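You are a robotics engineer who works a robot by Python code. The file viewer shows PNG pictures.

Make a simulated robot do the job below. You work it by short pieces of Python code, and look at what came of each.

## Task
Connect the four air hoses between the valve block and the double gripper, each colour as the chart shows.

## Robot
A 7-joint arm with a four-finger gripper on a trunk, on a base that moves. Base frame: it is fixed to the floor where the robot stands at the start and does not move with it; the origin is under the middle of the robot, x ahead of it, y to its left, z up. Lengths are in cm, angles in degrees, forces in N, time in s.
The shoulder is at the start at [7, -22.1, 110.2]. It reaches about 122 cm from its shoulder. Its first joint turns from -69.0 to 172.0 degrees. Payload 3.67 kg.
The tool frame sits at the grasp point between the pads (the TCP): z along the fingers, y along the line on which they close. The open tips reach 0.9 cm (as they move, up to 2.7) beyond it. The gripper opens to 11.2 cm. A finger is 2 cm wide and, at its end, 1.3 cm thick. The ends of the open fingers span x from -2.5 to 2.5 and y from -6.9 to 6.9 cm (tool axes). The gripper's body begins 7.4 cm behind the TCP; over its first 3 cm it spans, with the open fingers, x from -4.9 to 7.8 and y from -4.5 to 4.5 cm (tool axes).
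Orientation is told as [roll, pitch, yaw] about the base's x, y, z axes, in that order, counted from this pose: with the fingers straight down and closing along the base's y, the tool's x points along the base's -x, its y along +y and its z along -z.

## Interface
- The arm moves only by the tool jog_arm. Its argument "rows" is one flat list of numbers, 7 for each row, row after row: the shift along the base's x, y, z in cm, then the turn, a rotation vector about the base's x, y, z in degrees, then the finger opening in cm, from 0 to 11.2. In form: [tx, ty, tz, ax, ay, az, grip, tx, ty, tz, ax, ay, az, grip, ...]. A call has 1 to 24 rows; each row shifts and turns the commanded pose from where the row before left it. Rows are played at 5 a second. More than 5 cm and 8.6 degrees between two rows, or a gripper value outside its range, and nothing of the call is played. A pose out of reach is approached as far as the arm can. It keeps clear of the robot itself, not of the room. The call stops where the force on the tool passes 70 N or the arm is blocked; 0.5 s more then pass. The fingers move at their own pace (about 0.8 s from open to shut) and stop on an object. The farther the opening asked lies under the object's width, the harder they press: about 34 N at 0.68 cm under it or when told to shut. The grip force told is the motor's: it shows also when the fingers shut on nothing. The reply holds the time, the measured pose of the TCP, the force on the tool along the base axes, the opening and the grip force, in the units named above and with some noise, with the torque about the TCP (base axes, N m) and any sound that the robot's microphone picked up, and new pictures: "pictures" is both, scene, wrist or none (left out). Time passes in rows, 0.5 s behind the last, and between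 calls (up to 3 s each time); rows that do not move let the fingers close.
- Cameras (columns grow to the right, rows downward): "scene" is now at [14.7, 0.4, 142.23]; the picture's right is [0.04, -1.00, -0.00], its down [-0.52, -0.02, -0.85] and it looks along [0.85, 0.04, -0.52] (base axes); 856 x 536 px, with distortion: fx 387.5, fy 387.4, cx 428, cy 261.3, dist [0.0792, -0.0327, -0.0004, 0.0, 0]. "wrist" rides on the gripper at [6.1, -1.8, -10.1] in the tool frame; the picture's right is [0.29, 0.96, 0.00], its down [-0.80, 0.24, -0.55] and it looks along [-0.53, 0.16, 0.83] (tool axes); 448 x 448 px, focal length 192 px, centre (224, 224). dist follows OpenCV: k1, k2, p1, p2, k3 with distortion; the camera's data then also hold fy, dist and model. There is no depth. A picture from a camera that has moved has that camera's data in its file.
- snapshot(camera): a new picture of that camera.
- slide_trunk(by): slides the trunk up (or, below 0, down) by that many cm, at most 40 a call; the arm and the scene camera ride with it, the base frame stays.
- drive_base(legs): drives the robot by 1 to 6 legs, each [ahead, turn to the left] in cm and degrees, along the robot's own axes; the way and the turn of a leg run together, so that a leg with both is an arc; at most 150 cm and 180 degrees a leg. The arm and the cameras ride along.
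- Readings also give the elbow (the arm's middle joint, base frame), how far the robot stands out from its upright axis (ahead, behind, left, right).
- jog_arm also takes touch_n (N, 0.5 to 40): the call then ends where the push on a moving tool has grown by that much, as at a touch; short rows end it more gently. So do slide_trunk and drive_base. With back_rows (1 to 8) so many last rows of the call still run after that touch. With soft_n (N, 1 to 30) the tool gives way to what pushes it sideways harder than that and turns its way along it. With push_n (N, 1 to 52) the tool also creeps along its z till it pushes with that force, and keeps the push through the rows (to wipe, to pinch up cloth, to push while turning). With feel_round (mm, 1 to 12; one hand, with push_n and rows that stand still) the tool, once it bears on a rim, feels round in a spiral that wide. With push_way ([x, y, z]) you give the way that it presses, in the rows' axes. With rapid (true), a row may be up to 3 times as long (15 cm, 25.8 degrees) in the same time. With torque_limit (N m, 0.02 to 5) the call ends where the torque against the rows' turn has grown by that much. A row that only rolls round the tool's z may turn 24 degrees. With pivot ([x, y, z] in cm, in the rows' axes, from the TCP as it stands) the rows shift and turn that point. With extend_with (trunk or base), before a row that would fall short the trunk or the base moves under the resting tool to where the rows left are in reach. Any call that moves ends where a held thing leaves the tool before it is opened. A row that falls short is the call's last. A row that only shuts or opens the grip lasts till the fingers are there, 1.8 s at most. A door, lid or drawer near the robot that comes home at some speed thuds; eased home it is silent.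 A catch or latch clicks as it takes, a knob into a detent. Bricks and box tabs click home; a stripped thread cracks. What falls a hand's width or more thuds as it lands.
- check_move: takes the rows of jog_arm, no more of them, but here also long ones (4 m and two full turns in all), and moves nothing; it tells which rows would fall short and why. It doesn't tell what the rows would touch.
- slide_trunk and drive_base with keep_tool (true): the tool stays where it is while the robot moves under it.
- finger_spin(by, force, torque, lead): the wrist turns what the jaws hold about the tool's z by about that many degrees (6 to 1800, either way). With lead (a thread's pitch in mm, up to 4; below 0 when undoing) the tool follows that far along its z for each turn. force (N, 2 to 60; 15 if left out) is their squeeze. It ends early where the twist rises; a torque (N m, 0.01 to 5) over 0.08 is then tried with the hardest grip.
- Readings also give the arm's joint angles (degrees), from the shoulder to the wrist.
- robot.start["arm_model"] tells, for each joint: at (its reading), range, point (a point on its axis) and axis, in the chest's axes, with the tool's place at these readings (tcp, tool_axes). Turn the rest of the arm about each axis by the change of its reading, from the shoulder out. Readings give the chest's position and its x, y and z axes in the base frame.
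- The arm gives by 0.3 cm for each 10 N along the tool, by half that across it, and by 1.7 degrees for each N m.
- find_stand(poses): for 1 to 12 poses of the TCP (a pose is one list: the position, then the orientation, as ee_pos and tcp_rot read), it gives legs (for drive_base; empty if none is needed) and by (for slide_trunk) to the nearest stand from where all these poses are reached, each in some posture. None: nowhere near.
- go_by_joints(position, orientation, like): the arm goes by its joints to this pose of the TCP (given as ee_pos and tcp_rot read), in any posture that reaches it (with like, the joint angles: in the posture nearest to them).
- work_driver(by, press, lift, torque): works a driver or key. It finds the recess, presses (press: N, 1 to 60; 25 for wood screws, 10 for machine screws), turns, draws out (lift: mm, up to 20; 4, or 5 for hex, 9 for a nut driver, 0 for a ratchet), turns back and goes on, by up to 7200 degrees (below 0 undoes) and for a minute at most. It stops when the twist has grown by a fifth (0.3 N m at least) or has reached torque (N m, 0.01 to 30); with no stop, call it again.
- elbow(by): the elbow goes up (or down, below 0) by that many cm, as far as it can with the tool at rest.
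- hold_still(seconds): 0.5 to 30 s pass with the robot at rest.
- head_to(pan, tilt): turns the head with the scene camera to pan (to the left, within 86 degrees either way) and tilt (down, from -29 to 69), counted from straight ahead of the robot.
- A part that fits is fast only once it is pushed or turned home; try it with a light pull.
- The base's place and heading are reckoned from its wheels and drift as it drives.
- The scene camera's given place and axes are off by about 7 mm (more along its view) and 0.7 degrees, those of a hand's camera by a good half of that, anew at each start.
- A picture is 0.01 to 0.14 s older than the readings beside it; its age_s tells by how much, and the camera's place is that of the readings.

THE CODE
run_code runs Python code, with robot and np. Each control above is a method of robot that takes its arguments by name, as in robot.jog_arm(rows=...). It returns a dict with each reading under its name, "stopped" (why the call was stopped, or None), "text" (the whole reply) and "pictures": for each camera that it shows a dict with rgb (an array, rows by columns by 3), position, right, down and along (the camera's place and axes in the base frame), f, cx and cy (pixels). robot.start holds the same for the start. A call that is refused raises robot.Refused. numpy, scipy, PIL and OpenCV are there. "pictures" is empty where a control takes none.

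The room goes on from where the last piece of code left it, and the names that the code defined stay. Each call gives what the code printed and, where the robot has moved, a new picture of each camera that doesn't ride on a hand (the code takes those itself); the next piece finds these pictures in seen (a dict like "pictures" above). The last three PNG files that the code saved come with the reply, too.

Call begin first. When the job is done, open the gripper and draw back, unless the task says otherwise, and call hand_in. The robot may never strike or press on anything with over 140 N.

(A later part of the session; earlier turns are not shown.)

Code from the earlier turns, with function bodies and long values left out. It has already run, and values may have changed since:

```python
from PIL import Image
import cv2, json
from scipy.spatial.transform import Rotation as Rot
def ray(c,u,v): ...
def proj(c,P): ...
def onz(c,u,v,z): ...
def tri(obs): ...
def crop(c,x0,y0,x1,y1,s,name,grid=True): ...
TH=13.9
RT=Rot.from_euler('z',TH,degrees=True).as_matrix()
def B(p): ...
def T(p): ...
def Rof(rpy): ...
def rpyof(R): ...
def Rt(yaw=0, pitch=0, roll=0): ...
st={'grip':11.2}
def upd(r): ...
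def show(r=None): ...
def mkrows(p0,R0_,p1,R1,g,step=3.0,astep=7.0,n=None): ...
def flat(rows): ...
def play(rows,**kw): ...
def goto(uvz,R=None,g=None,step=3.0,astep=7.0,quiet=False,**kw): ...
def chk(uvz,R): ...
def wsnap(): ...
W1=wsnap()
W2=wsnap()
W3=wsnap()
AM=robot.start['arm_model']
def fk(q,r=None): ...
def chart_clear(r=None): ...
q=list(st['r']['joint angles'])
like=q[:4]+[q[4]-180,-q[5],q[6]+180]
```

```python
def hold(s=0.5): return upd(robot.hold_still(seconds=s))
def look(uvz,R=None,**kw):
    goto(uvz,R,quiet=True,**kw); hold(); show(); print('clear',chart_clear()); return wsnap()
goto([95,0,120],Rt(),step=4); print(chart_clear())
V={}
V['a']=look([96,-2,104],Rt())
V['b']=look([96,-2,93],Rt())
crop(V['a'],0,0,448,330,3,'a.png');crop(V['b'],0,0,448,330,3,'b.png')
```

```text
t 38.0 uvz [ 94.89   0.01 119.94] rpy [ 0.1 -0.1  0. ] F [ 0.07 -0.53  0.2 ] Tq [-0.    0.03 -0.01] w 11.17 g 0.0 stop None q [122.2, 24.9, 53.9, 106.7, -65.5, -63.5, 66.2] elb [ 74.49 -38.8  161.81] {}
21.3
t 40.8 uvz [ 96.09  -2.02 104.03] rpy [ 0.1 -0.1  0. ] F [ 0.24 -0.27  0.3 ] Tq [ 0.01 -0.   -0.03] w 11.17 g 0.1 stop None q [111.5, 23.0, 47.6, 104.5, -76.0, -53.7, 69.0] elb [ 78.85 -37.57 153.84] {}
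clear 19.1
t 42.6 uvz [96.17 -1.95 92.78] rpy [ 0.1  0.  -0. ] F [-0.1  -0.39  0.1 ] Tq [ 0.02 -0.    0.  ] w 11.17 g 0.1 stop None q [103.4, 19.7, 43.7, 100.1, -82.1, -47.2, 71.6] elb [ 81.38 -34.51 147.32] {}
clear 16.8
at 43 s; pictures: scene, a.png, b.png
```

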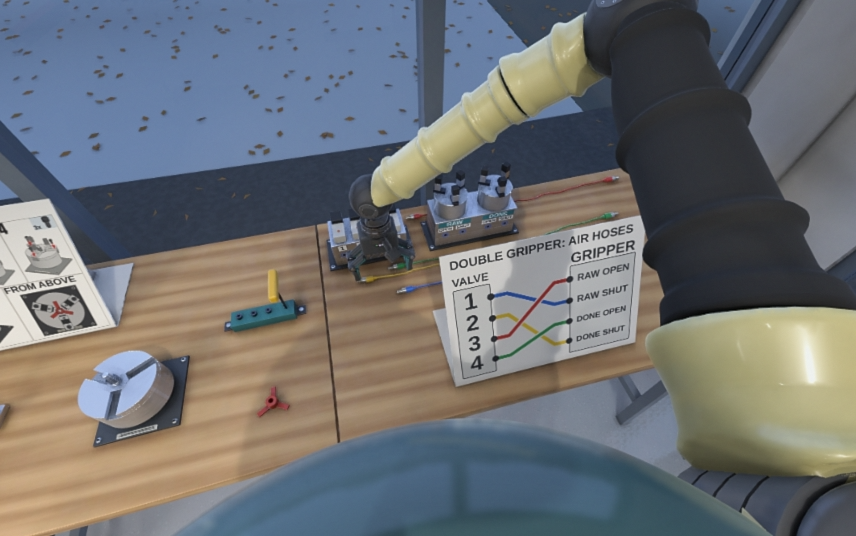

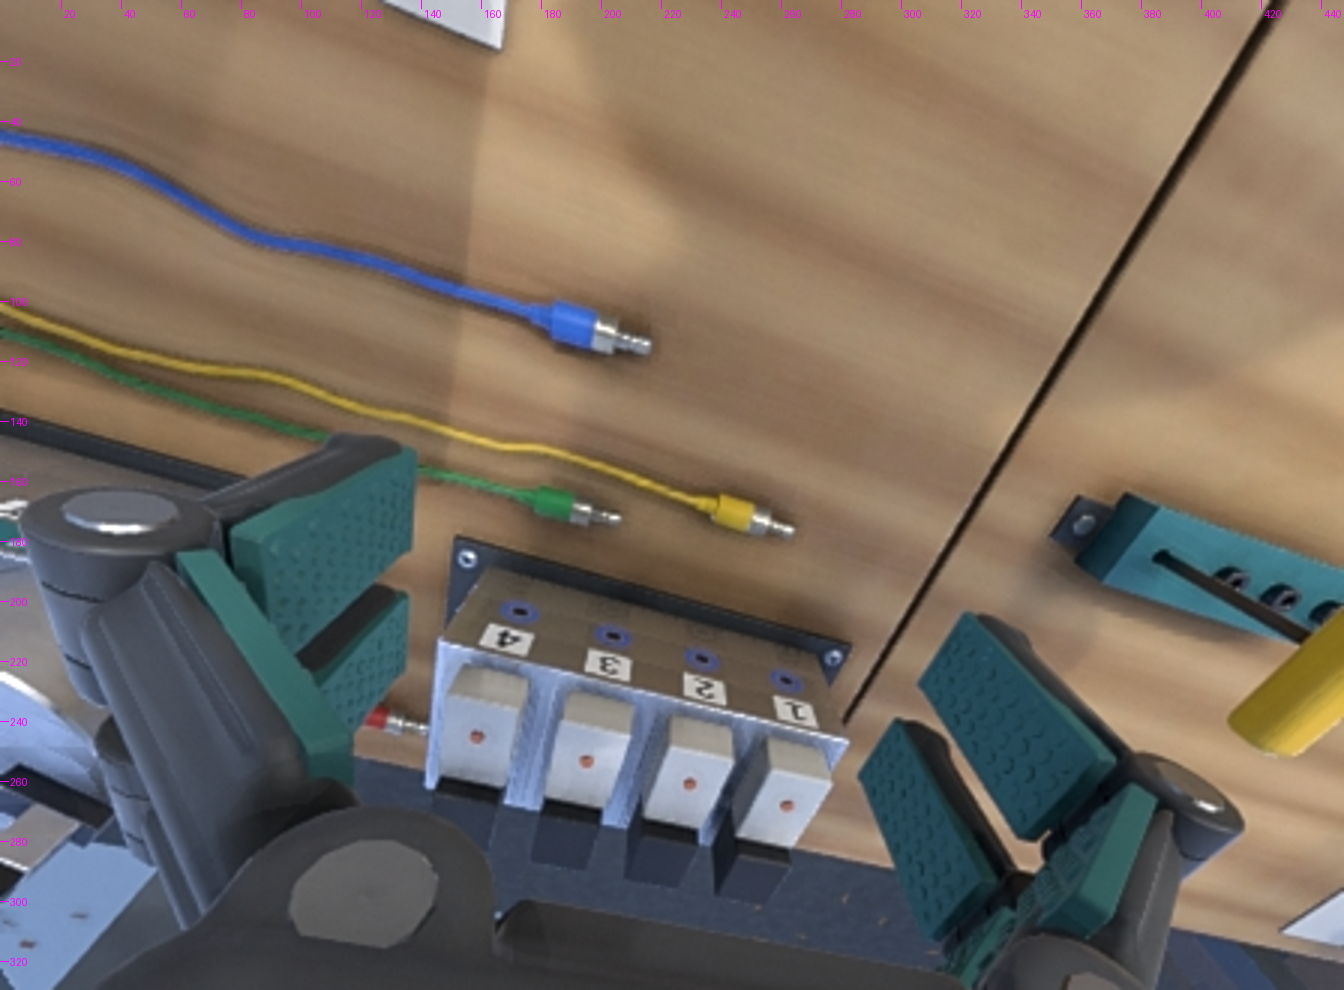

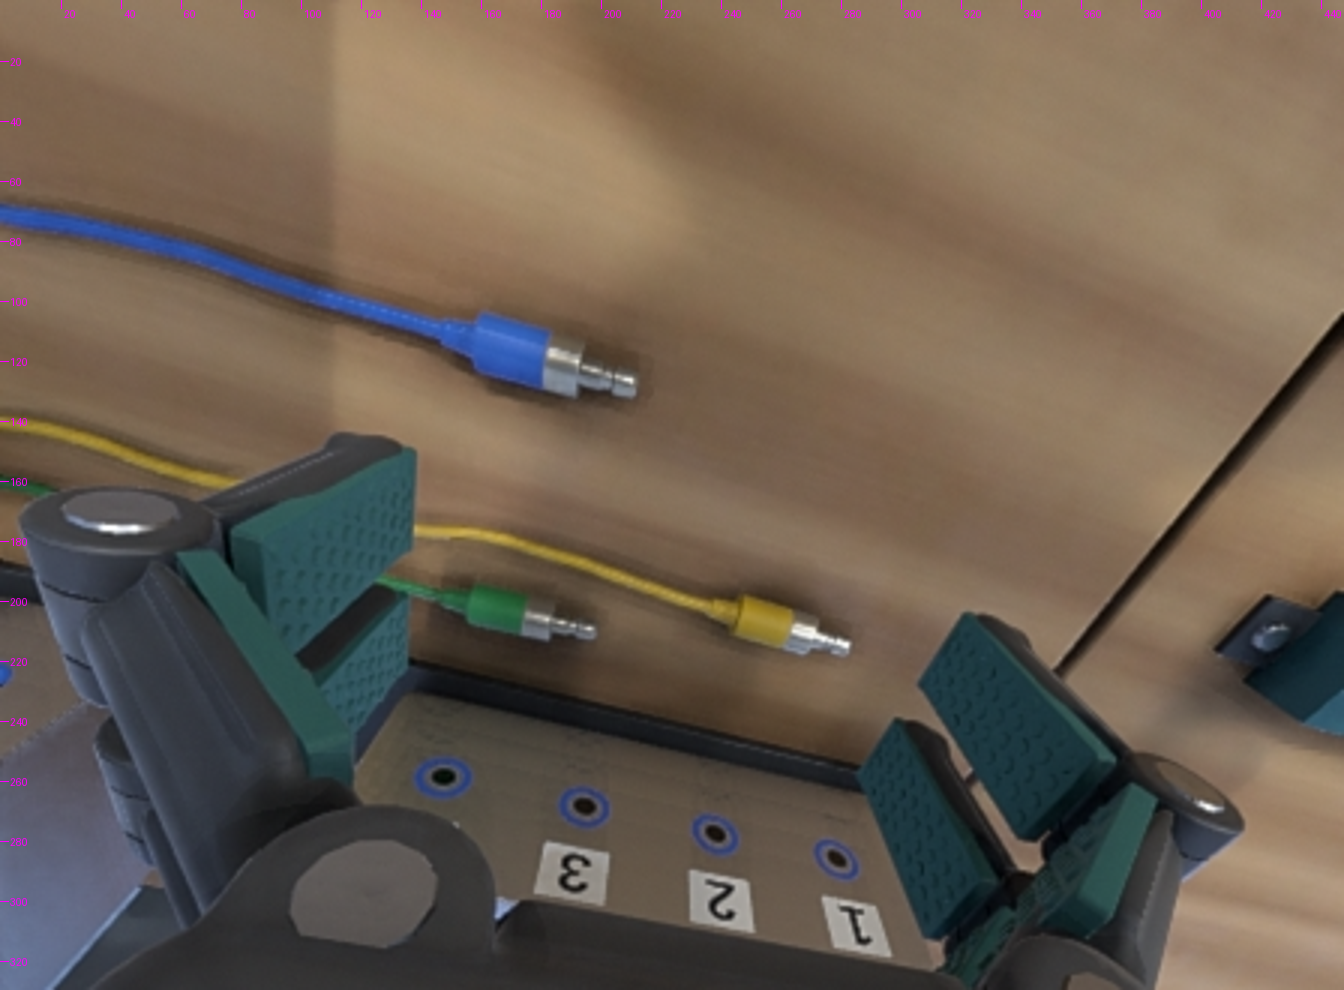

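```python
V['c']=look([97,3,92],Rt(0,-15))
V['d']=look([96,-2,101],Rt(40,0))
V['e']=look([98,-2,104],Rt(85,0))
V['f']=look([96,0,102],Rt(-40,0))
V['g']=look([98,-2,104],Rt(-80,0))
V['h']=look([95,-14,100],Rt(0,0))
V['i']=look([96,-24,93],Rt(0,0))
V['j']=look([96,-36,93],Rt(0,0))
def sheet(keys,name,s=1.6,box=(0,0,448,340),cols=2):
    Is=[crop(V[k] if isinstance(k,str) else k,*box,s,None) for k in keys]
    w,h=Is[0].size; rows=(len(Is)+cols-1)//cols
    S=Image.new('RGB',(w*cols,h*rows))
    for i,I in enumerate(Is): S.paste(I,((i%cols)*w,(i//cols)*h))
    S.save(name)
sheet('cdef','a.png');sheet('ghij','b.png')
Image.fromarray(V['i']['rgb'][180:330,100:400][::-1,::-1]).resize((1500,750),Image.LANCZOS).save('c.png')
```

```text
t 44.1 uvz [96.96  3.05 92.23] rpy [  0.1 -14.7   0. ] F [ 0.7   0.34 -0.3 ] Tq [-0.01  0.02 -0.02] w 11.17 g 0.1 stop None q [104.9, 12.8, 40.5, 103.6, -105.2, -42.3, 97.2] elb [ 82.8  -28.53 148.64] {}
clear 16.1
t 46.4 uvz [ 95.89  -1.82 101.02] rpy [ 0.  -0.1 40. ] F [-0.15  0.24  0.  ] Tq [-0.   -0.01 -0.05] w 11.17 g 0.1 stop None q [110.6, 21.2, 44.7, 103.9, -76.7, -50.2, 29.8] elb [ 79.92 -35.91 153.03] {}
clear 18.9
t 48.6 uvz [ 98.11  -2.13 103.89] rpy [-0.3 -0.3 85. ] F [ 0.53 -0.34  0.  ] Tq [-0.02  0.03  0.  ] w 11.17 g 0.2 stop None q [109.6, 23.9, 49.8, 102.0, -76.6, -55.8, -17.5] elb [ 78.96 -37.86 152.09] {}
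clear 20.4
t 53.2 uvz [ 95.96   0.03 101.85] rpy [ -0.    0.4 -40. ] F [-0.07  0.12 -0.4 ] Tq [-0.   -0.01 -0.04] w 11.17 g 0.1 stop None q [116.3, 13.7, 37.4, 103.1, -66.0, -43.0, 105.9] elb [ 79.67 -29.48 158.16] {}
clear 20.2
t 55.2 uvz [ 98.11  -2.07 104.01] rpy [  0.1   0.  -79.9] F [ 0.53 -0.34 -0.2 ] Tq [-0.01  0.01  0.  ] w 11.17 g 0.0 stop None q [120.7, 11.4, 32.1, 101.8, -57.5, -40.3, 138.4] elb [ 78.17 -27.79 161.5 ] {}
clear 20.6
t 58.6 uvz [ 94.95 -13.94 100.08] rpy [ 0.1 -0.4 -0.1] F [ 0.1  -0.44 -0.7 ] Tq [-0.03 -0.01  0.02] w 11.17 g 0.0 stop None q [116.5, 28.4, 33.9, 108.5, -75.8, -44.0, 62.0] elb [ 75.4  -42.24 156.16] {}
clear 14.3
t 60.6 uvz [ 96.08 -23.93  92.96] rpy [-0.3  0.2  0. ] F [ 0.85  0.1  -0.5 ] Tq [-0.01  0.01  0.04] w 11.17 g 0.0 stop None q [111.4, 34.6, 29.7, 103.5, -78.7, -41.1, 53.7] elb [ 74.33 -47.39 151.26] {}
clear 15.3
t 63.2 uvz [ 95.91 -36.04  93.3 ] rpy [-0.1  0.  -0. ] F [-0.32  1.21  0.7 ] Tq [-0.02 -0.    0.  ] w 11.17 g 0.0 stop None q [112.9, 45.2, 27.4, 100.7, -78.0, -43.3, 40.9] elb [ 68.74 -55.5  149.65] {}
clear 14.6
at 63 s; pictures: scene, a.png, b.png, c.png
```

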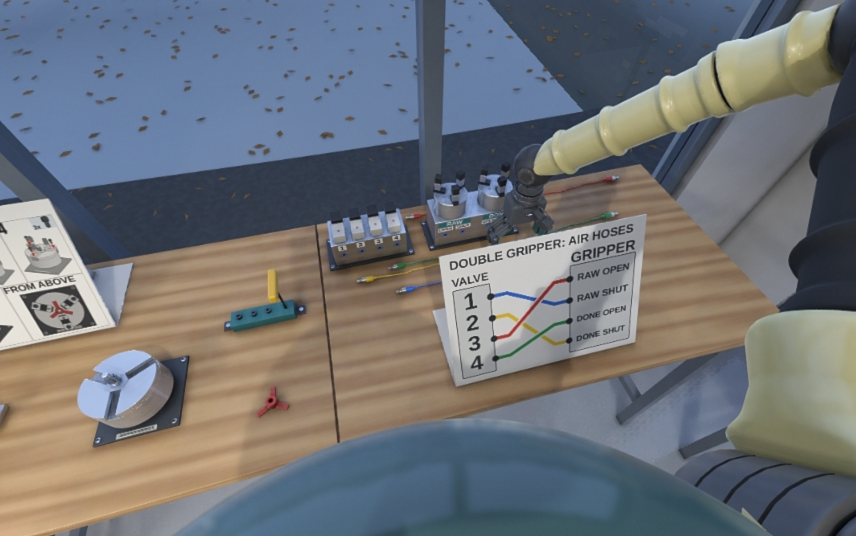

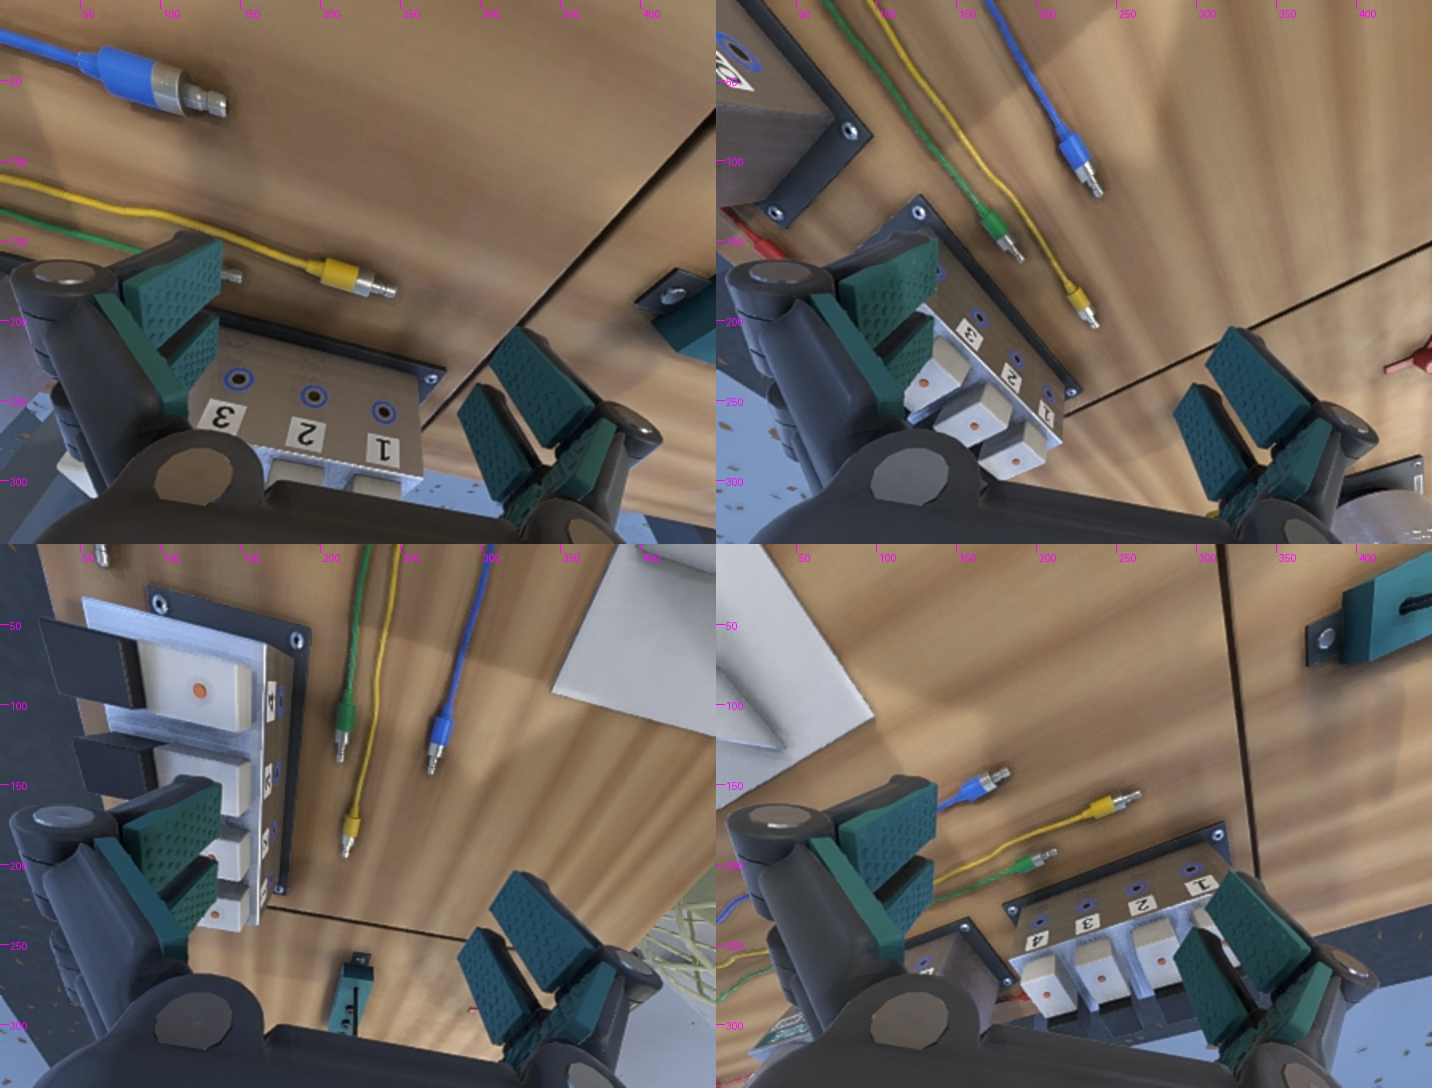

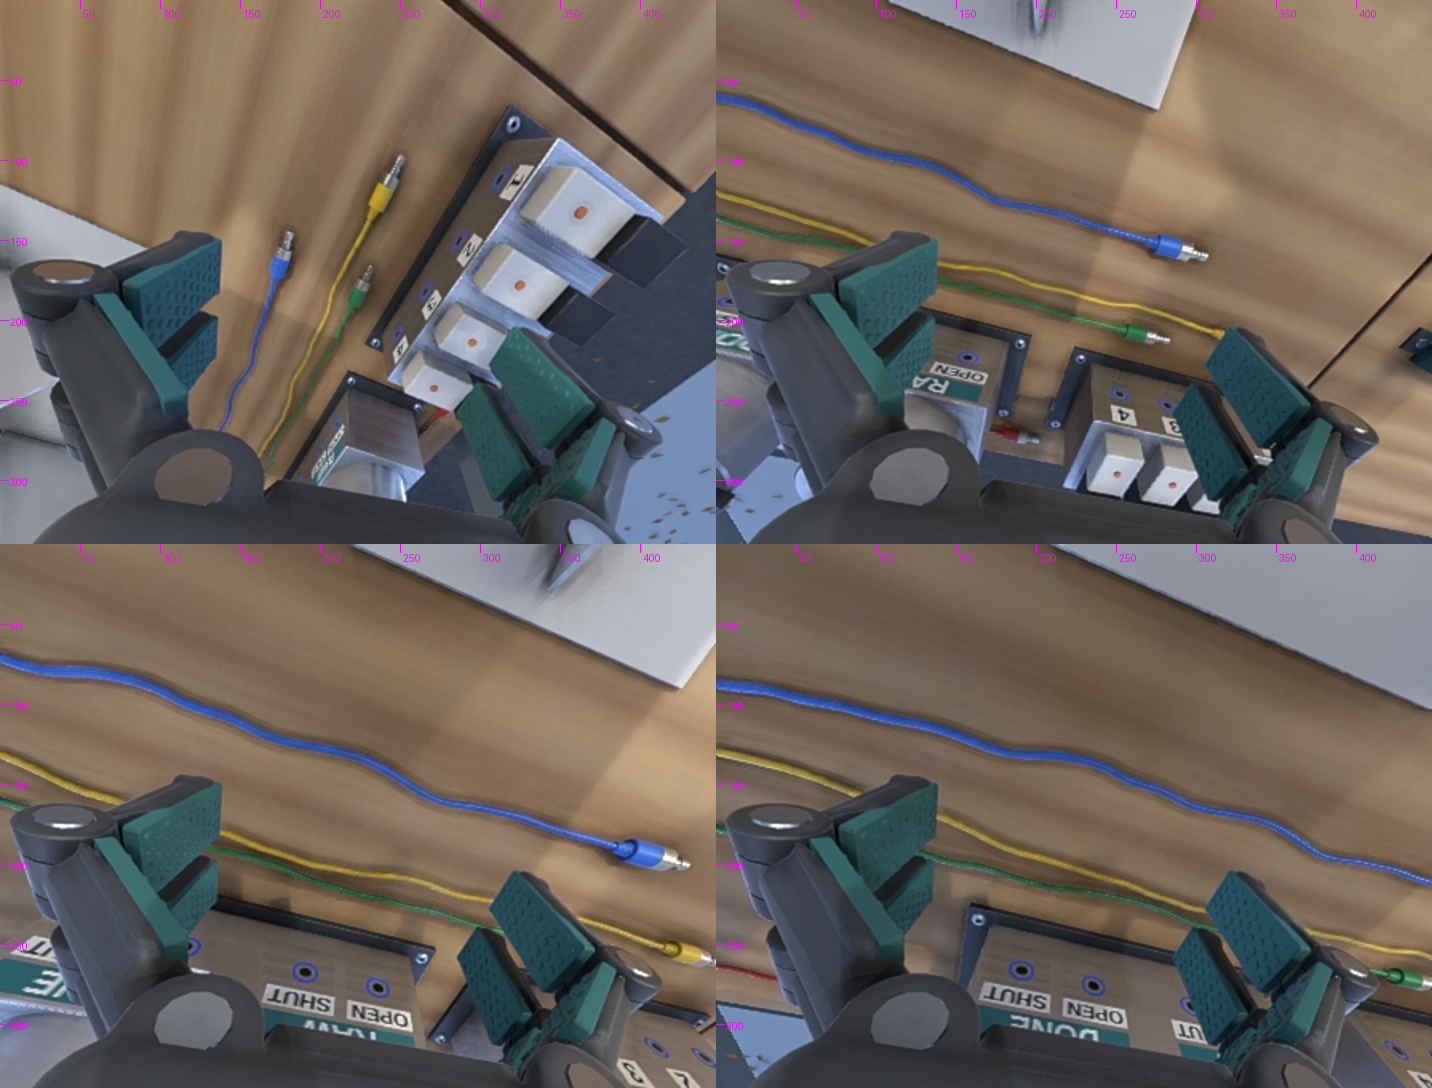

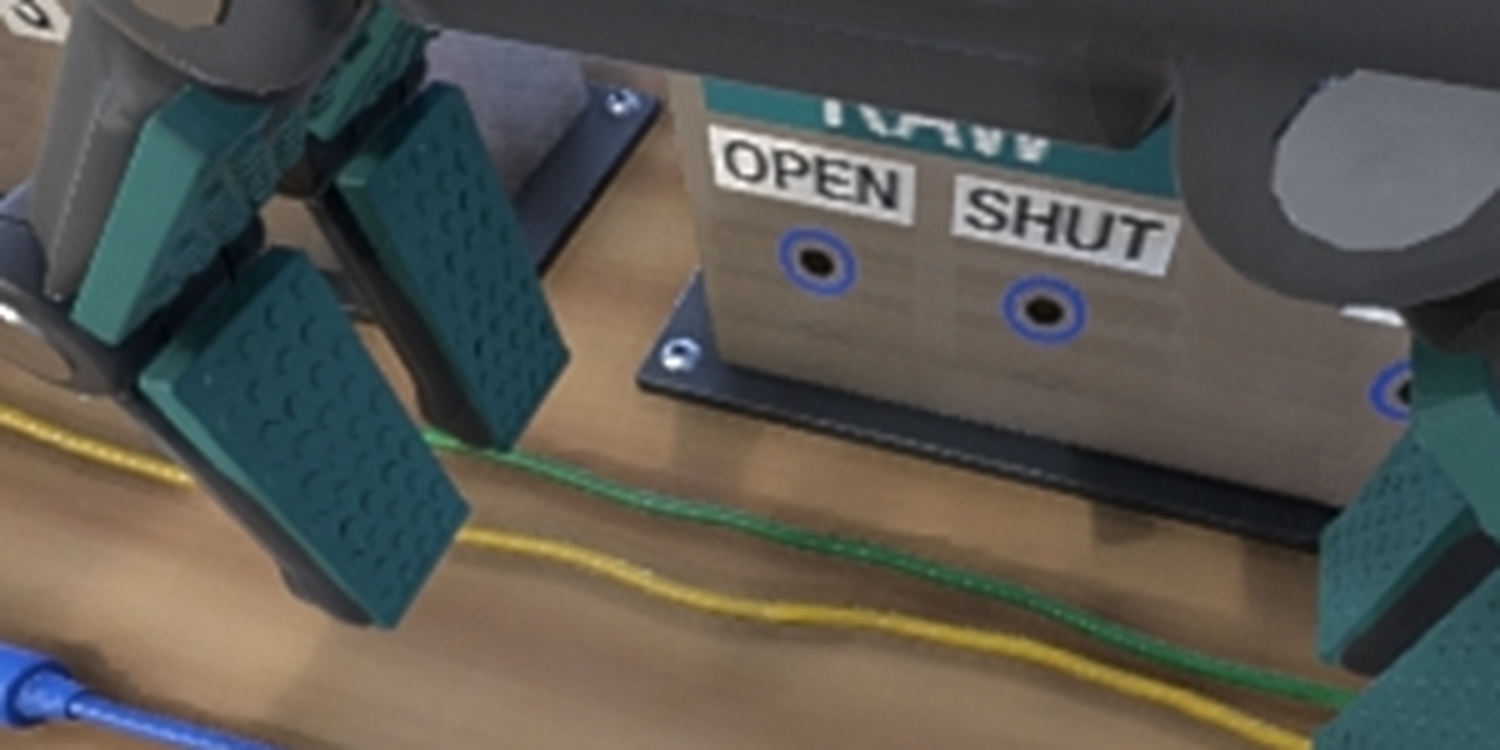

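```python
from scipy.optimize import least_squares
raw={
'a':(3,0,0,dict(v4=(520,611),v3=(613,635),v2=(703,658),v1=(786,680),o4=(477,737),o3=(587,762),o2=(690,784),o1=(787,805),sFR=(468,558),sFL=(833,657))),
'b':(3,0,0,dict(v4=(444,776),v3=(585,806),v2=(715,833),v1=(836,858))),
'c':(1.6,0,0,dict(v3=(239,379),v2=(314,396),v1=(384,412),sFL=(431,378))),
'd':(1.6,716,0,dict(v3=(980,317),v2=(1018,358),o3=(923,383),o2=(974,426),o1=(1016,462),sFR=(919,212),sFL=(1072,391),sgFL=(850,130),sgBL=(775,212),vro=(738,52))),
'e':(1.6,0,544,dict(o4=(199,690),o1=(215,914),sFR=(297,640),sBR=(160,604),sFL=(280,889))),
'f':(1.6,716,544,dict(v4=(1040,922),v3=(1087,905),v2=(1137,888),v1=(1190,869),o4=(1047,995),o3=(1102,979),o2=(1161,961),sFR=(1013,909),sFL=(1218,834),sgFL=(965,928),sgBL=(1007,981))),
'g':(1.6,0,0,dict(o1=(581,212),o2=(519,285),o3=(472,342),o4=(434,388),sFL=(513,123),sFR=(376,342),sgFL=(351,381))),
'h':(1.6,716,0,dict(vro=(967,357),v4=(1120,394),v3=(1167,405),o4=(1117,474),o3=(1172,485),sFR=(1080,357),sBR=(1055,424),sgFL=(1020,343),sgBL=(1004,412))),
'i':(1.6,0,544,dict(vrs=(304,972),vro=(377,987),sgFL=(421,958),v4=(656,1048))),
'j':(1.6,716,544,dict(vds=(1020,970),vdo=(1093,986))),
}
def refine(im,u,v,kind,rad=None):
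    im=im.astype(float); rad=rad or {'v':4.5,'o':6,'s':5}[kind]
    for it in range(4):
        yy,xx=np.mgrid[int(v)-10:int(v)+11,int(u)-10:int(u)+11]
        yy=yy.clip(0,447);xx=xx.clip(0,447)
        w=im[yy,xx]; m=(xx-u)**2+(yy-v)**2<=rad**2
        if kind=='v': s=-(w[...,2]+0.5*w[...,1])
        elif kind=='o': s=w[...,0]-w[...,2]
        else: s=w[...,2]
        lo,hi=np.percentile(s[m],[15 if kind!='v' else 30,98]) 
        a=np.clip((s-lo)/(hi-lo)-0.3,0,0.4 if kind!='s' else 0.15)*m
        u,v=(a*xx).sum()/a.sum(),(a*yy).sum()/a.sum()
    return u,v
OBS=[]
for k,(s,ox,oy,d) in raw.items():
    for n,(x,y) in d.items():
        u,v=(x-ox)/s-.5,(y-oy)/s-.5
        u2,v2=refine(V[k]['rgb'],u,v,n[0])
        if np.hypot(u2-u,v2-v)>1.2: print(k,n,u2-u,v2-v); u2,v2=u,v
        OBS.append((k,n,u2,v2))
def camR(c): return np.array([c['right'],c['down'],c['along']]).T
for k in 'abcdefghij':
    c=V[k]; print(k,c['R'].T@(c['position']-c['tcp']), Rot.from_matrix(c['R'].T@camR(c)).as_rotvec(degrees=True))
def corr(c,x):
    Rc=camR(c); U_,_,Vt=np.linalg.svd(Rc); Rc=U_@Vt
    Rn=Rc@Rot.from_rotvec(x[3:6],degrees=True).as_matrix()
    d=dict(c); d.update(position=np.array(c['position'])+Rc@x[:3],right=Rn[:,0],down=Rn[:,1],along=Rn[:,2],cx=223.5,cy=223.5,f=c['f']*(1+x[6]))
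    return d
def bundle(OBS,x0=None):
    names=sorted({o[1] for o in OBS}); names=[n for n in names if sum(o[1]==n for o in OBS)>=2]
    P0=np.array([tri([(V[k],u,v) for k,n,u,v in OBS if n==m])[0] for m in names])
    keys=sorted({o[0] for o in OBS})
    def res(z):
        x=z[:7];P=z[7:].reshape(-1,3); C={k:corr(V[k],x) for k in keys}
        e=[proj(C[k],P[names.index(n)])[0]-[u,v] for k,n,u,v in OBS if n in names]
        return np.r_[np.ravel(e)/0.4,x[:3]/0.4,x[3:6]/0.5,x[6]/0.002]
    sol=least_squares(res,np.r_[np.zeros(7),P0.ravel()],loss='soft_l1')
    print('rms0',np.sqrt(np.mean(res(np.r_[np.zeros(7),P0.ravel()])[:-7]**2))*.4,'rms',np.sqrt(np.mean(sol.fun[:-7]**2))*.4,'x',np.round(sol.x[:7],3).tolist())
    print('sd',np.sqrt(np.diag(np.linalg.inv(sol.jac.T@sol.jac)))[:7])
    return sol.x[:7],{n:T(p) for n,p in zip(names,sol.x[7:].reshape(-1,3))}
X,PT=bundle(OBS)
for n,p in PT.items(): print(n,p)
```

```text
d sgFL 1.6086283859186352 1.9004007304453694
d sgBL 1.431857481284574 1.4084615085708663
g o2 1.1771508749912414 0.40633932928952277
i vro 1.0111293375798027 0.6486624330098039
j vds 1.3524606521825433 0.29725396804275306
a [  6.1   -1.7  -10.18] [-29.04 -21.34  71.09]
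b [  6.27  -1.78 -10.24] [-29.03 -21.38  70.93]
c [  6.15  -1.71 -10.08] [-28.69 -21.57  71.02]
d [ 6.2  -1.92 -9.96] [-28.93 -21.57  70.83]
e [  6.03  -1.7  -10.08] [-28.87 -21.51  71.2 ]
f [  6.17  -1.66 -10.  ] [-29.04 -21.48  70.99]
g [  6.29  -1.94 -10.12] [-29.08 -21.58  71.07]
h [  6.22  -1.79 -10.03] [-28.81 -21.33  70.91]
i [  6.27  -1.86 -10.14] [-28.94 -21.43  71.03]
j [  6.21  -1.88 -10.02] [-28.82 -21.21  71.02]
rms0 2.9297678136448306 rms 2.609774545795632 x [0.027, 0.006, -0.04, -0.089, -0.516, 0.248, -0.001]
sd [0.06 0.12 0.15 0.11 0.16 0.13 0.  ]
o1 [107.04   6.65  96.05]
o2 [106.97   2.07  95.99]
o3 [106.99  -2.5   95.96]
o4 [106.95  -7.04  96.  ]
sBR [113.71 -10.68  85.59]
sFL [104.53  10.38  85.85]
sFR [104.34 -10.65  85.72]
sgBL [113.33 -16.66  85.86]
sgFL [104.2  -16.53  85.85]
v1 [104.59   6.74  89.61]
v2 [104.52   2.13  89.63]
v3 [104.5   -2.46  89.59]
v4 [100.95  -6.15  93.23]
vro [104.32 -20.25  89.59]
at 63 s; pictures: none, as the robot has not moved
```

```python
OBS=[o for o in OBS if not(o[0]=='i' and o[1]=='v4')]
X,PT=bundle(OBS)
for n,p in PT.items(): print(n,p)
for i in range(6):
    r=robot.snapshot(camera='wrist'); c=r['pictures']['wrist']
    print(r.get('clock'),r.get('ee_pos'),r.get('tcp_rot'),r.get('joint angles'),c['position'],np.round(c['along'],4).tolist())
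for i in range(4):
    r=hold(); c=robot.snapshot(camera='wrist')['pictures']['wrist']
    print(r.get('clock'),r.get('ee_pos'),r.get('tcp_rot'),r.get('joint angles'),r['chest position'],c['position'],np.round(c['along'],4).tolist())
```

```text
rms0 0.8163656435835929 rms 0.4357172715514719 x [0.01, -0.054, -0.028, -0.213, -0.422, 0.09, -0.0]
sd [0.06 0.12 0.15 0.1  0.15 0.12 0.  ]
o1 [107.01   6.68  96.03]
o2 [106.96   2.11  95.97]
o3 [106.97  -2.46  95.96]
o4 [106.96  -7.    96.  ]
sBR [113.7  -10.61  85.59]
sFL [104.47  10.38  85.87]
sFR [104.35 -10.6   85.77]
sgBL [113.36 -16.58  85.86]
sgFL [104.22 -16.49  85.84]
v1 [104.57   6.77  89.6 ]
v2 [104.51   2.16  89.61]
v3 [104.49  -2.44  89.59]
v4 [104.46  -7.02  89.59]
vro [104.38 -20.23  89.52]
None None None None [ 96.18 -15.24 103.32] [0.4731, 0.2819, -0.8347]
None None None None [ 96.18 -15.24 103.32] [0.4731, 0.2819, -0.8347]
None None None None [ 96.18 -15.24 103.32] [0.4731, 0.2819, -0.8347]
None None None None [ 96.18 -15.24 103.32] [0.4731, 0.2819, -0.8347]
None None None None [ 96.18 -15.24 103.32] [0.4731, 0.2819, -0.8347]
None None None None [ 96.18 -15.24 103.32] [0.4731, 0.2819, -0.8347]
63.7 [101.76, -11.94, 93.3] [-0.1, 0.1, 13.9] [112.9, 45.2, 27.4, 100.7, -78.0, -43.3, 40.9] [24.13, 8.94, 138.14] [ 96.18 -15.24 103.32] [0.4731, 0.2819, -0.8347]
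64.2 [101.76, -11.94, 93.3] [-0.1, 0.1, 13.9] [112.9, 45.2, 27.4, 100.7, -78.0, -43.3, 40.9] [24.13, 8.94, 138.14] [ 96.18 -15.24 103.32] [0.4731, 0.2819, -0.8347]
64.7 [101.76, -11.95, 93.3] [-0.1, 0.1, 13.9] [112.9, 45.2, 27.4, 100.7, -78.0, -43.3, 40.9] [24.13, 8.94, 138.14] [ 96.18 -15.24 103.32] [0.4731, 0.2819, -0.8347]
65.2 [101.76, -11.94, 93.3] [-0.1, 0.0, 13.9] [112.9, 45.2, 27.4, 100.7, -78.0, -43.3, 40.9] [24.13, 8.94, 138.14] [ 96.18 -15.24 103.32] [0.4731, 0.2819, -0.8347]
at 65 s; pictures: scene
```

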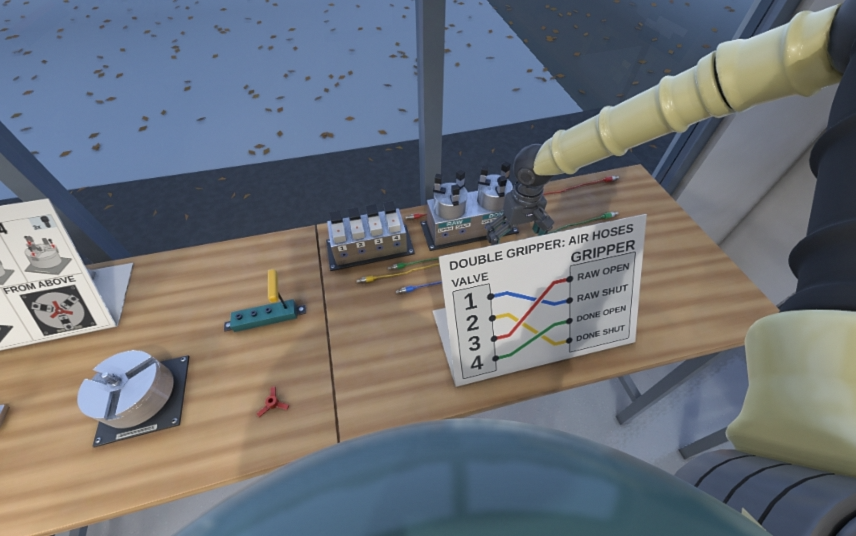

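```python
MR=Rot.from_matrix(np.array([V[k]['R'].T@camR(V[k]) for k in 'abcdefghij'])).mean().as_matrix()
Mt=np.mean([V[k]['R'].T@(V[k]['position']-V[k]['tcp']) for k in 'abcdefghij'],0)
def toolpose(c):
    U_,_,Vt=np.linalg.svd(camR(c)); R=U_@Vt@MR.T
    return np.array(c['position'])-R@Mt,R
def wsnap():
    c=robot.snapshot(camera='wrist')['pictures']['wrist']
    c['tcp'],c['R']=toolpose(c); st['p'],st['R']=c['tcp'].copy(),c['R'].copy(); return c
V['k']=look([96,-29,94],Rt(0,-12))
V['l']=look([95,-29,106],Rt(0,-12))
V['m']=look([96,-34,112],Rt(70,0))
V['n']=look([96,-24,112],Rt(-70,0))
sheet('klmn','a.png',s=1.8)
```

```text
t 66.9 uvz [ 96.1  -29.04  93.87] rpy [  0.3 -12.   -0.1] F [-0.22 -0.05  0.5 ] Tq [-0.04  0.02 -0.02] w 11.17 g 0.1 stop None q [115.6, 39.8, 24.2, 109.4, -100.9, -32.9, 68.9] elb [ 70.61 -51.65 152.64] {}
clear 11.6
t 69.0 uvz [ 95.   -29.16 105.98] rpy [  0.3 -12.   -0.1] F [0.24 0.56 0.6 ] Tq [-0.01  0.    0.01] w 11.17 g 0.0 stop None q [128.8, 43.6, 23.9, 115.5, -90.0, -40.1, 60.2] elb [ 64.37 -54.07 159.44] {}
clear 13.0
t 72.2 uvz [ 95.96 -33.87 111.95] rpy [-0.  -0.1 70.5] F [ 0.53  0.07 -0.7 ] Tq [-0.   -0.01 -0.02] w 11.17 g 0.1 stop None q [128.8, 50.0, 32.2, 107.3, -72.0, -59.6, -30.9] elb [ 61.13 -58.15 157.84] {}
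clear 15.5
t 77.3 uvz [ 95.92 -24.17 112.02] rpy [ -0.    0.4 -70. ] F [0.36 0.22 0.9 ] Tq [-0.02  0.05 -0.01] w 11.17 g 0.1 stop None q [135.5, 26.8, 17.1, 109.4, -51.0, -40.9, 106.6] elb [ 67.87 -41.66 168.94] {}
clear 15.5
at 77 s; pictures: scene, a.png
```

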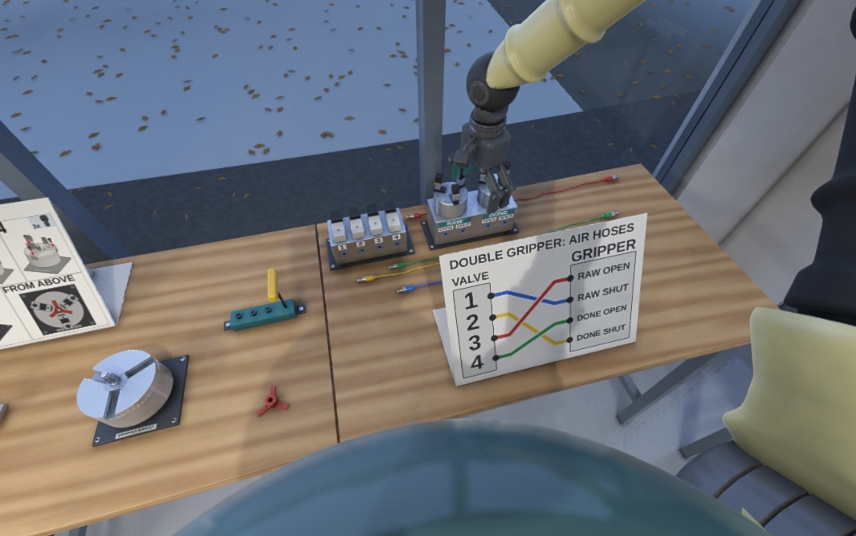

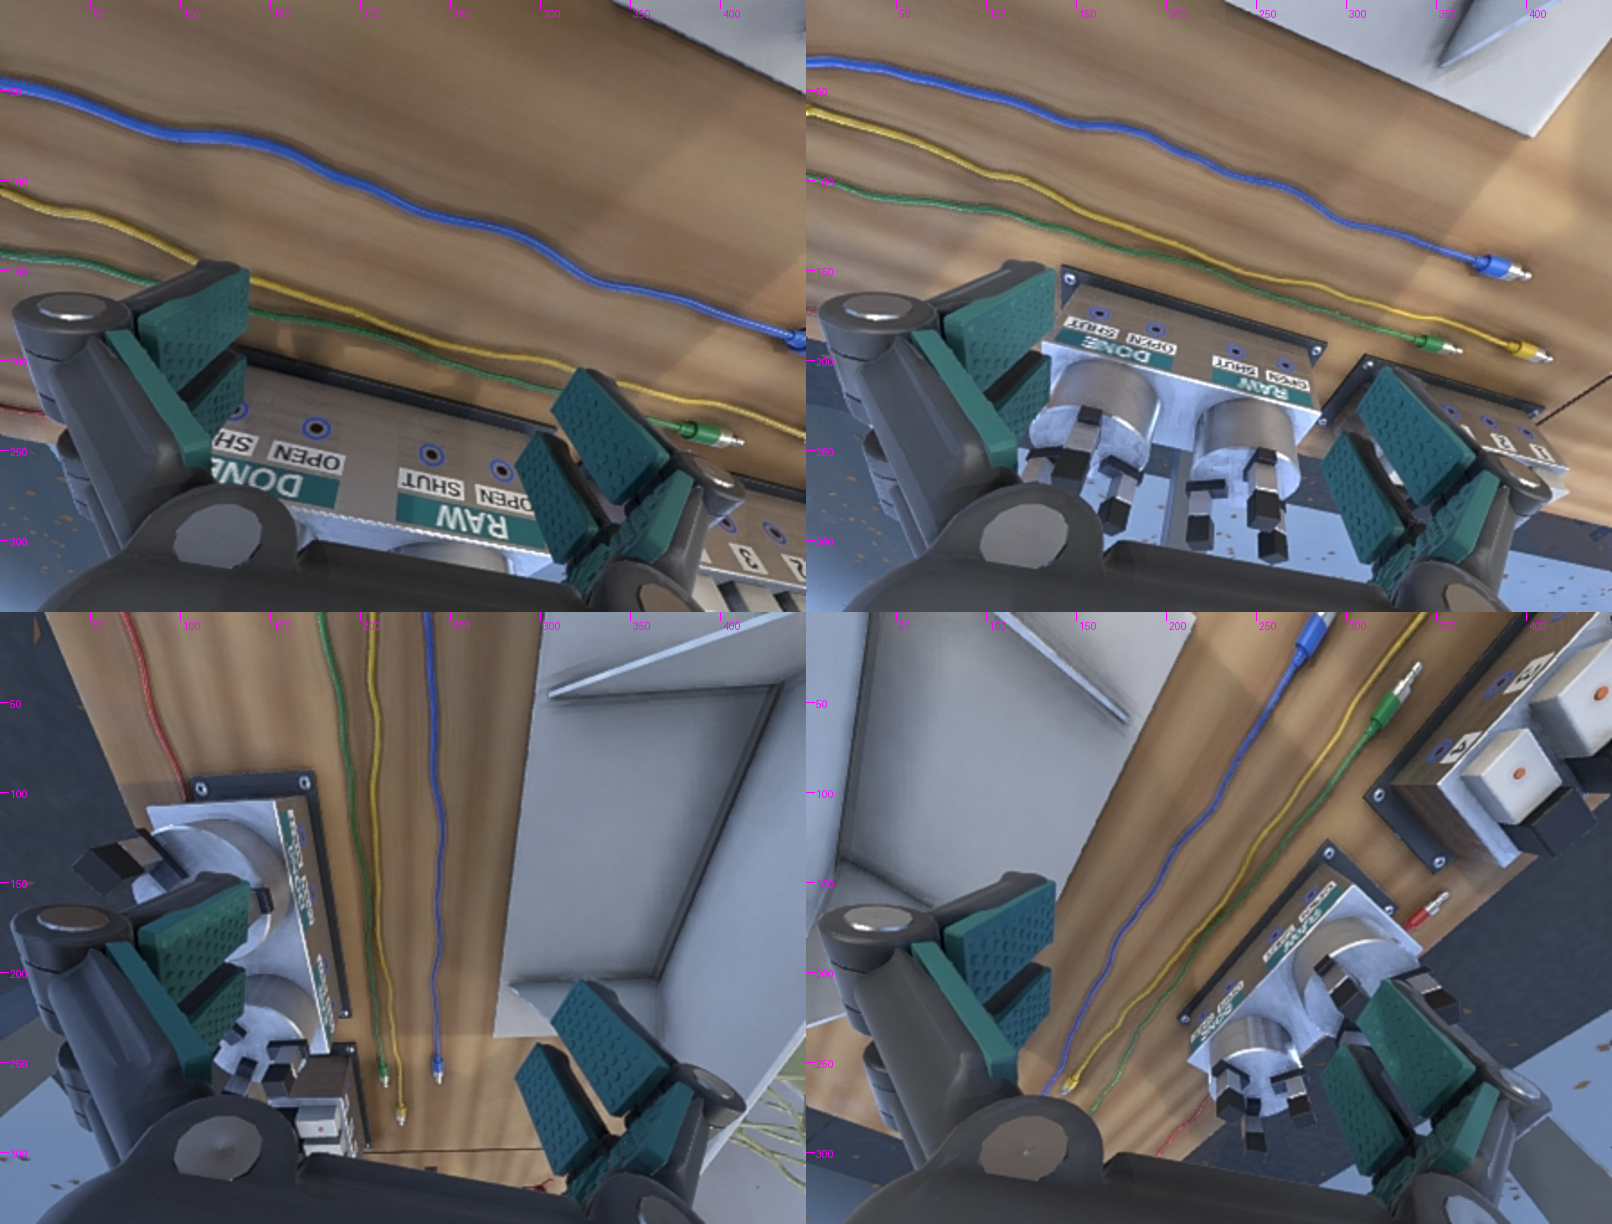

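```python
raw2={
'k':(1.8,0,0,dict(vdo=(316,428),vrs=(431,454),vro=(502,470),v3=(773,532))),
'l':(1.8,806,0,dict(vds=(1099,313),vdo=(1156,329),vrs=(1236,351),vro=(1286,365),sgFR=(1070,278),sgFL=(1316,351),sFR=(1367,365))),
'm':(1.8,0,612,dict(sgFR=(305,782),sgBR=(201,788),sgFL=(345,1013))),
'n':(1.8,806,612,dict(sgFR=(1185,1018),sgFL=(1328,853),sFR=(1379,795),sBR=(1439,861),o4=(1519,773),o3=(1601,692))),
'j':(1.6,716,544,dict(sgFR=(978,919))),
}
for k,(s,ox,oy,d) in raw2.items():
    for n,(x,y) in d.items():
        u,v=(x-ox)/s-.5,(y-oy)/s-.5
        u2,v2=refine(V[k]['rgb'],u,v,n[0])
        if np.hypot(u2-u,v2-v)>1.2: print(k,n,u2-u,v2-v); u2,v2=u,v
        OBS.append((k,n,u2,v2))
X,PT=bundle(OBS)
for n,p in PT.items(): print(n,p)
def cc(c): return corr(c,X)
def ortho(c,z,u0,u1,v0,v1,s=30,name=None,marks=()):
    # top view: picture up = +u, picture left = +v
    from PIL import ImageDraw
    H,W=int((u1-u0)*s),int((v1-v0)*s)
    uu=u1-(np.arange(H)+.5)/s; vv=v1-(np.arange(W)+.5)/s
    UU,VV=np.meshgrid(uu,vv,indexing='ij')
    P=np.stack([UU,VV,np.full_like(UU,z)],-1).reshape(-1,3)@RT.T
    C=cc(c) if 'dist' not in c else c
    q=proj(C,P).reshape(H,W,2).astype(np.float32)
    q[((P-C['position'])@C['along']).reshape(H,W)<=0]=-10
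    I=Image.fromarray(cv2.remap(c['rgb'],q[...,0],q[...,1],cv2.INTER_CUBIC))
    D=ImageDraw.Draw(I); stp=1 if s>=25 else 2 if s>=12 else 5
    for u in range(int(np.ceil(u0/stp))*stp,int(u1)+1,stp):
        y=(u1-u)*s; D.line([0,y,8,y],fill=(255,255,0)); D.text((10,y-5),str(u),fill=(255,255,0))
    for v in range(int(np.ceil(v0/stp))*stp,int(v1)+1,stp):
        x=(v1-v)*s; D.line([x,0,x,8],fill=(255,255,0)); D.text((x-6,10),str(v),fill=(255,255,0))
    for m in marks:
        x,y=(v1-m[1])*s,(u1-m[0])*s; D.line([x-5,y,x+5,y],fill=(255,0,255)); D.line([x,y-5,x,y+5],fill=(255,0,255))
    if name: I.save(name)
    return I
def cat(Is,name,cols=2):
    w=max(I.size[0] for I in Is);h=max(I.size[1] for I in Is); rows=(len(Is)+cols-1)//cols
    S=Image.new('RGB',(w*cols,h*rows))
    for i,I in enumerate(Is): S.paste(I,((i%cols)*w,(i//cols)*h))
    S.save(name)
def trw(obs): 
    P,e=tri([(cc(c),u,v) for c,u,v in obs]); return T(P),np.round(e,1)
print('blue tip',trw([(V['a'],651/3-.5,346/3-.5),(V['b'],636/3-.5,386/3-.5),(V['c'],226/1.6-.5,105/1.6-.5),(V['e'],431/1.6-.5,(773-544)/1.6-.5)]))
cat([ortho(V[k],85.9,89,103,-13,7,38) for k in 'abce'],'a.png')
cat([crop(V['l'],110,160,310,320,4,None),crop(V['n'],190,140,390,300,4,None),crop(W2,130,130,330,290,4,None),crop(V['m'],20,90,220,290,3.2,None)],'b.png')
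```

```text
k v3 1.6275417542800028 0.752341841022087
rms0 1.5133036493442664 rms 1.97265017086769 x [-0.054, 0.015, -0.044, -0.123, -0.215, -0.113, -0.001]
sd [0.04 0.08 0.11 0.08 0.09 0.06 0.  ]
o1 [106.95   6.71  96.1 ]
o2 [106.92   2.14  96.05]
o3 [106.97  -2.41  96.03]
o4 [107.01  -6.97  96.  ]
sBR [113.78 -10.53  85.57]
sFL [104.42  10.41  85.92]
sFR [104.42 -10.58  85.75]
sgBL [113.51 -16.53  85.8 ]
sgFL [104.31 -16.45  85.88]
sgFR [104.41 -40.8   85.63]
v1 [104.53   6.79  89.65]
v2 [104.48   2.18  89.68]
v3 [104.34  -2.41  89.81]
v4 [104.46  -6.98  89.66]
vdo [104.58 -32.16  89.41]
vds [104.76 -37.13  89.2 ]
vro [104.46 -20.18  89.56]
vrs [104.61 -24.92  89.44]
blue tip (array([92.33, -4.08, 85.81]), array([0.5, 0.2, 1.1, 0.2]))
at 77 s; pictures: a.png, b.png
```

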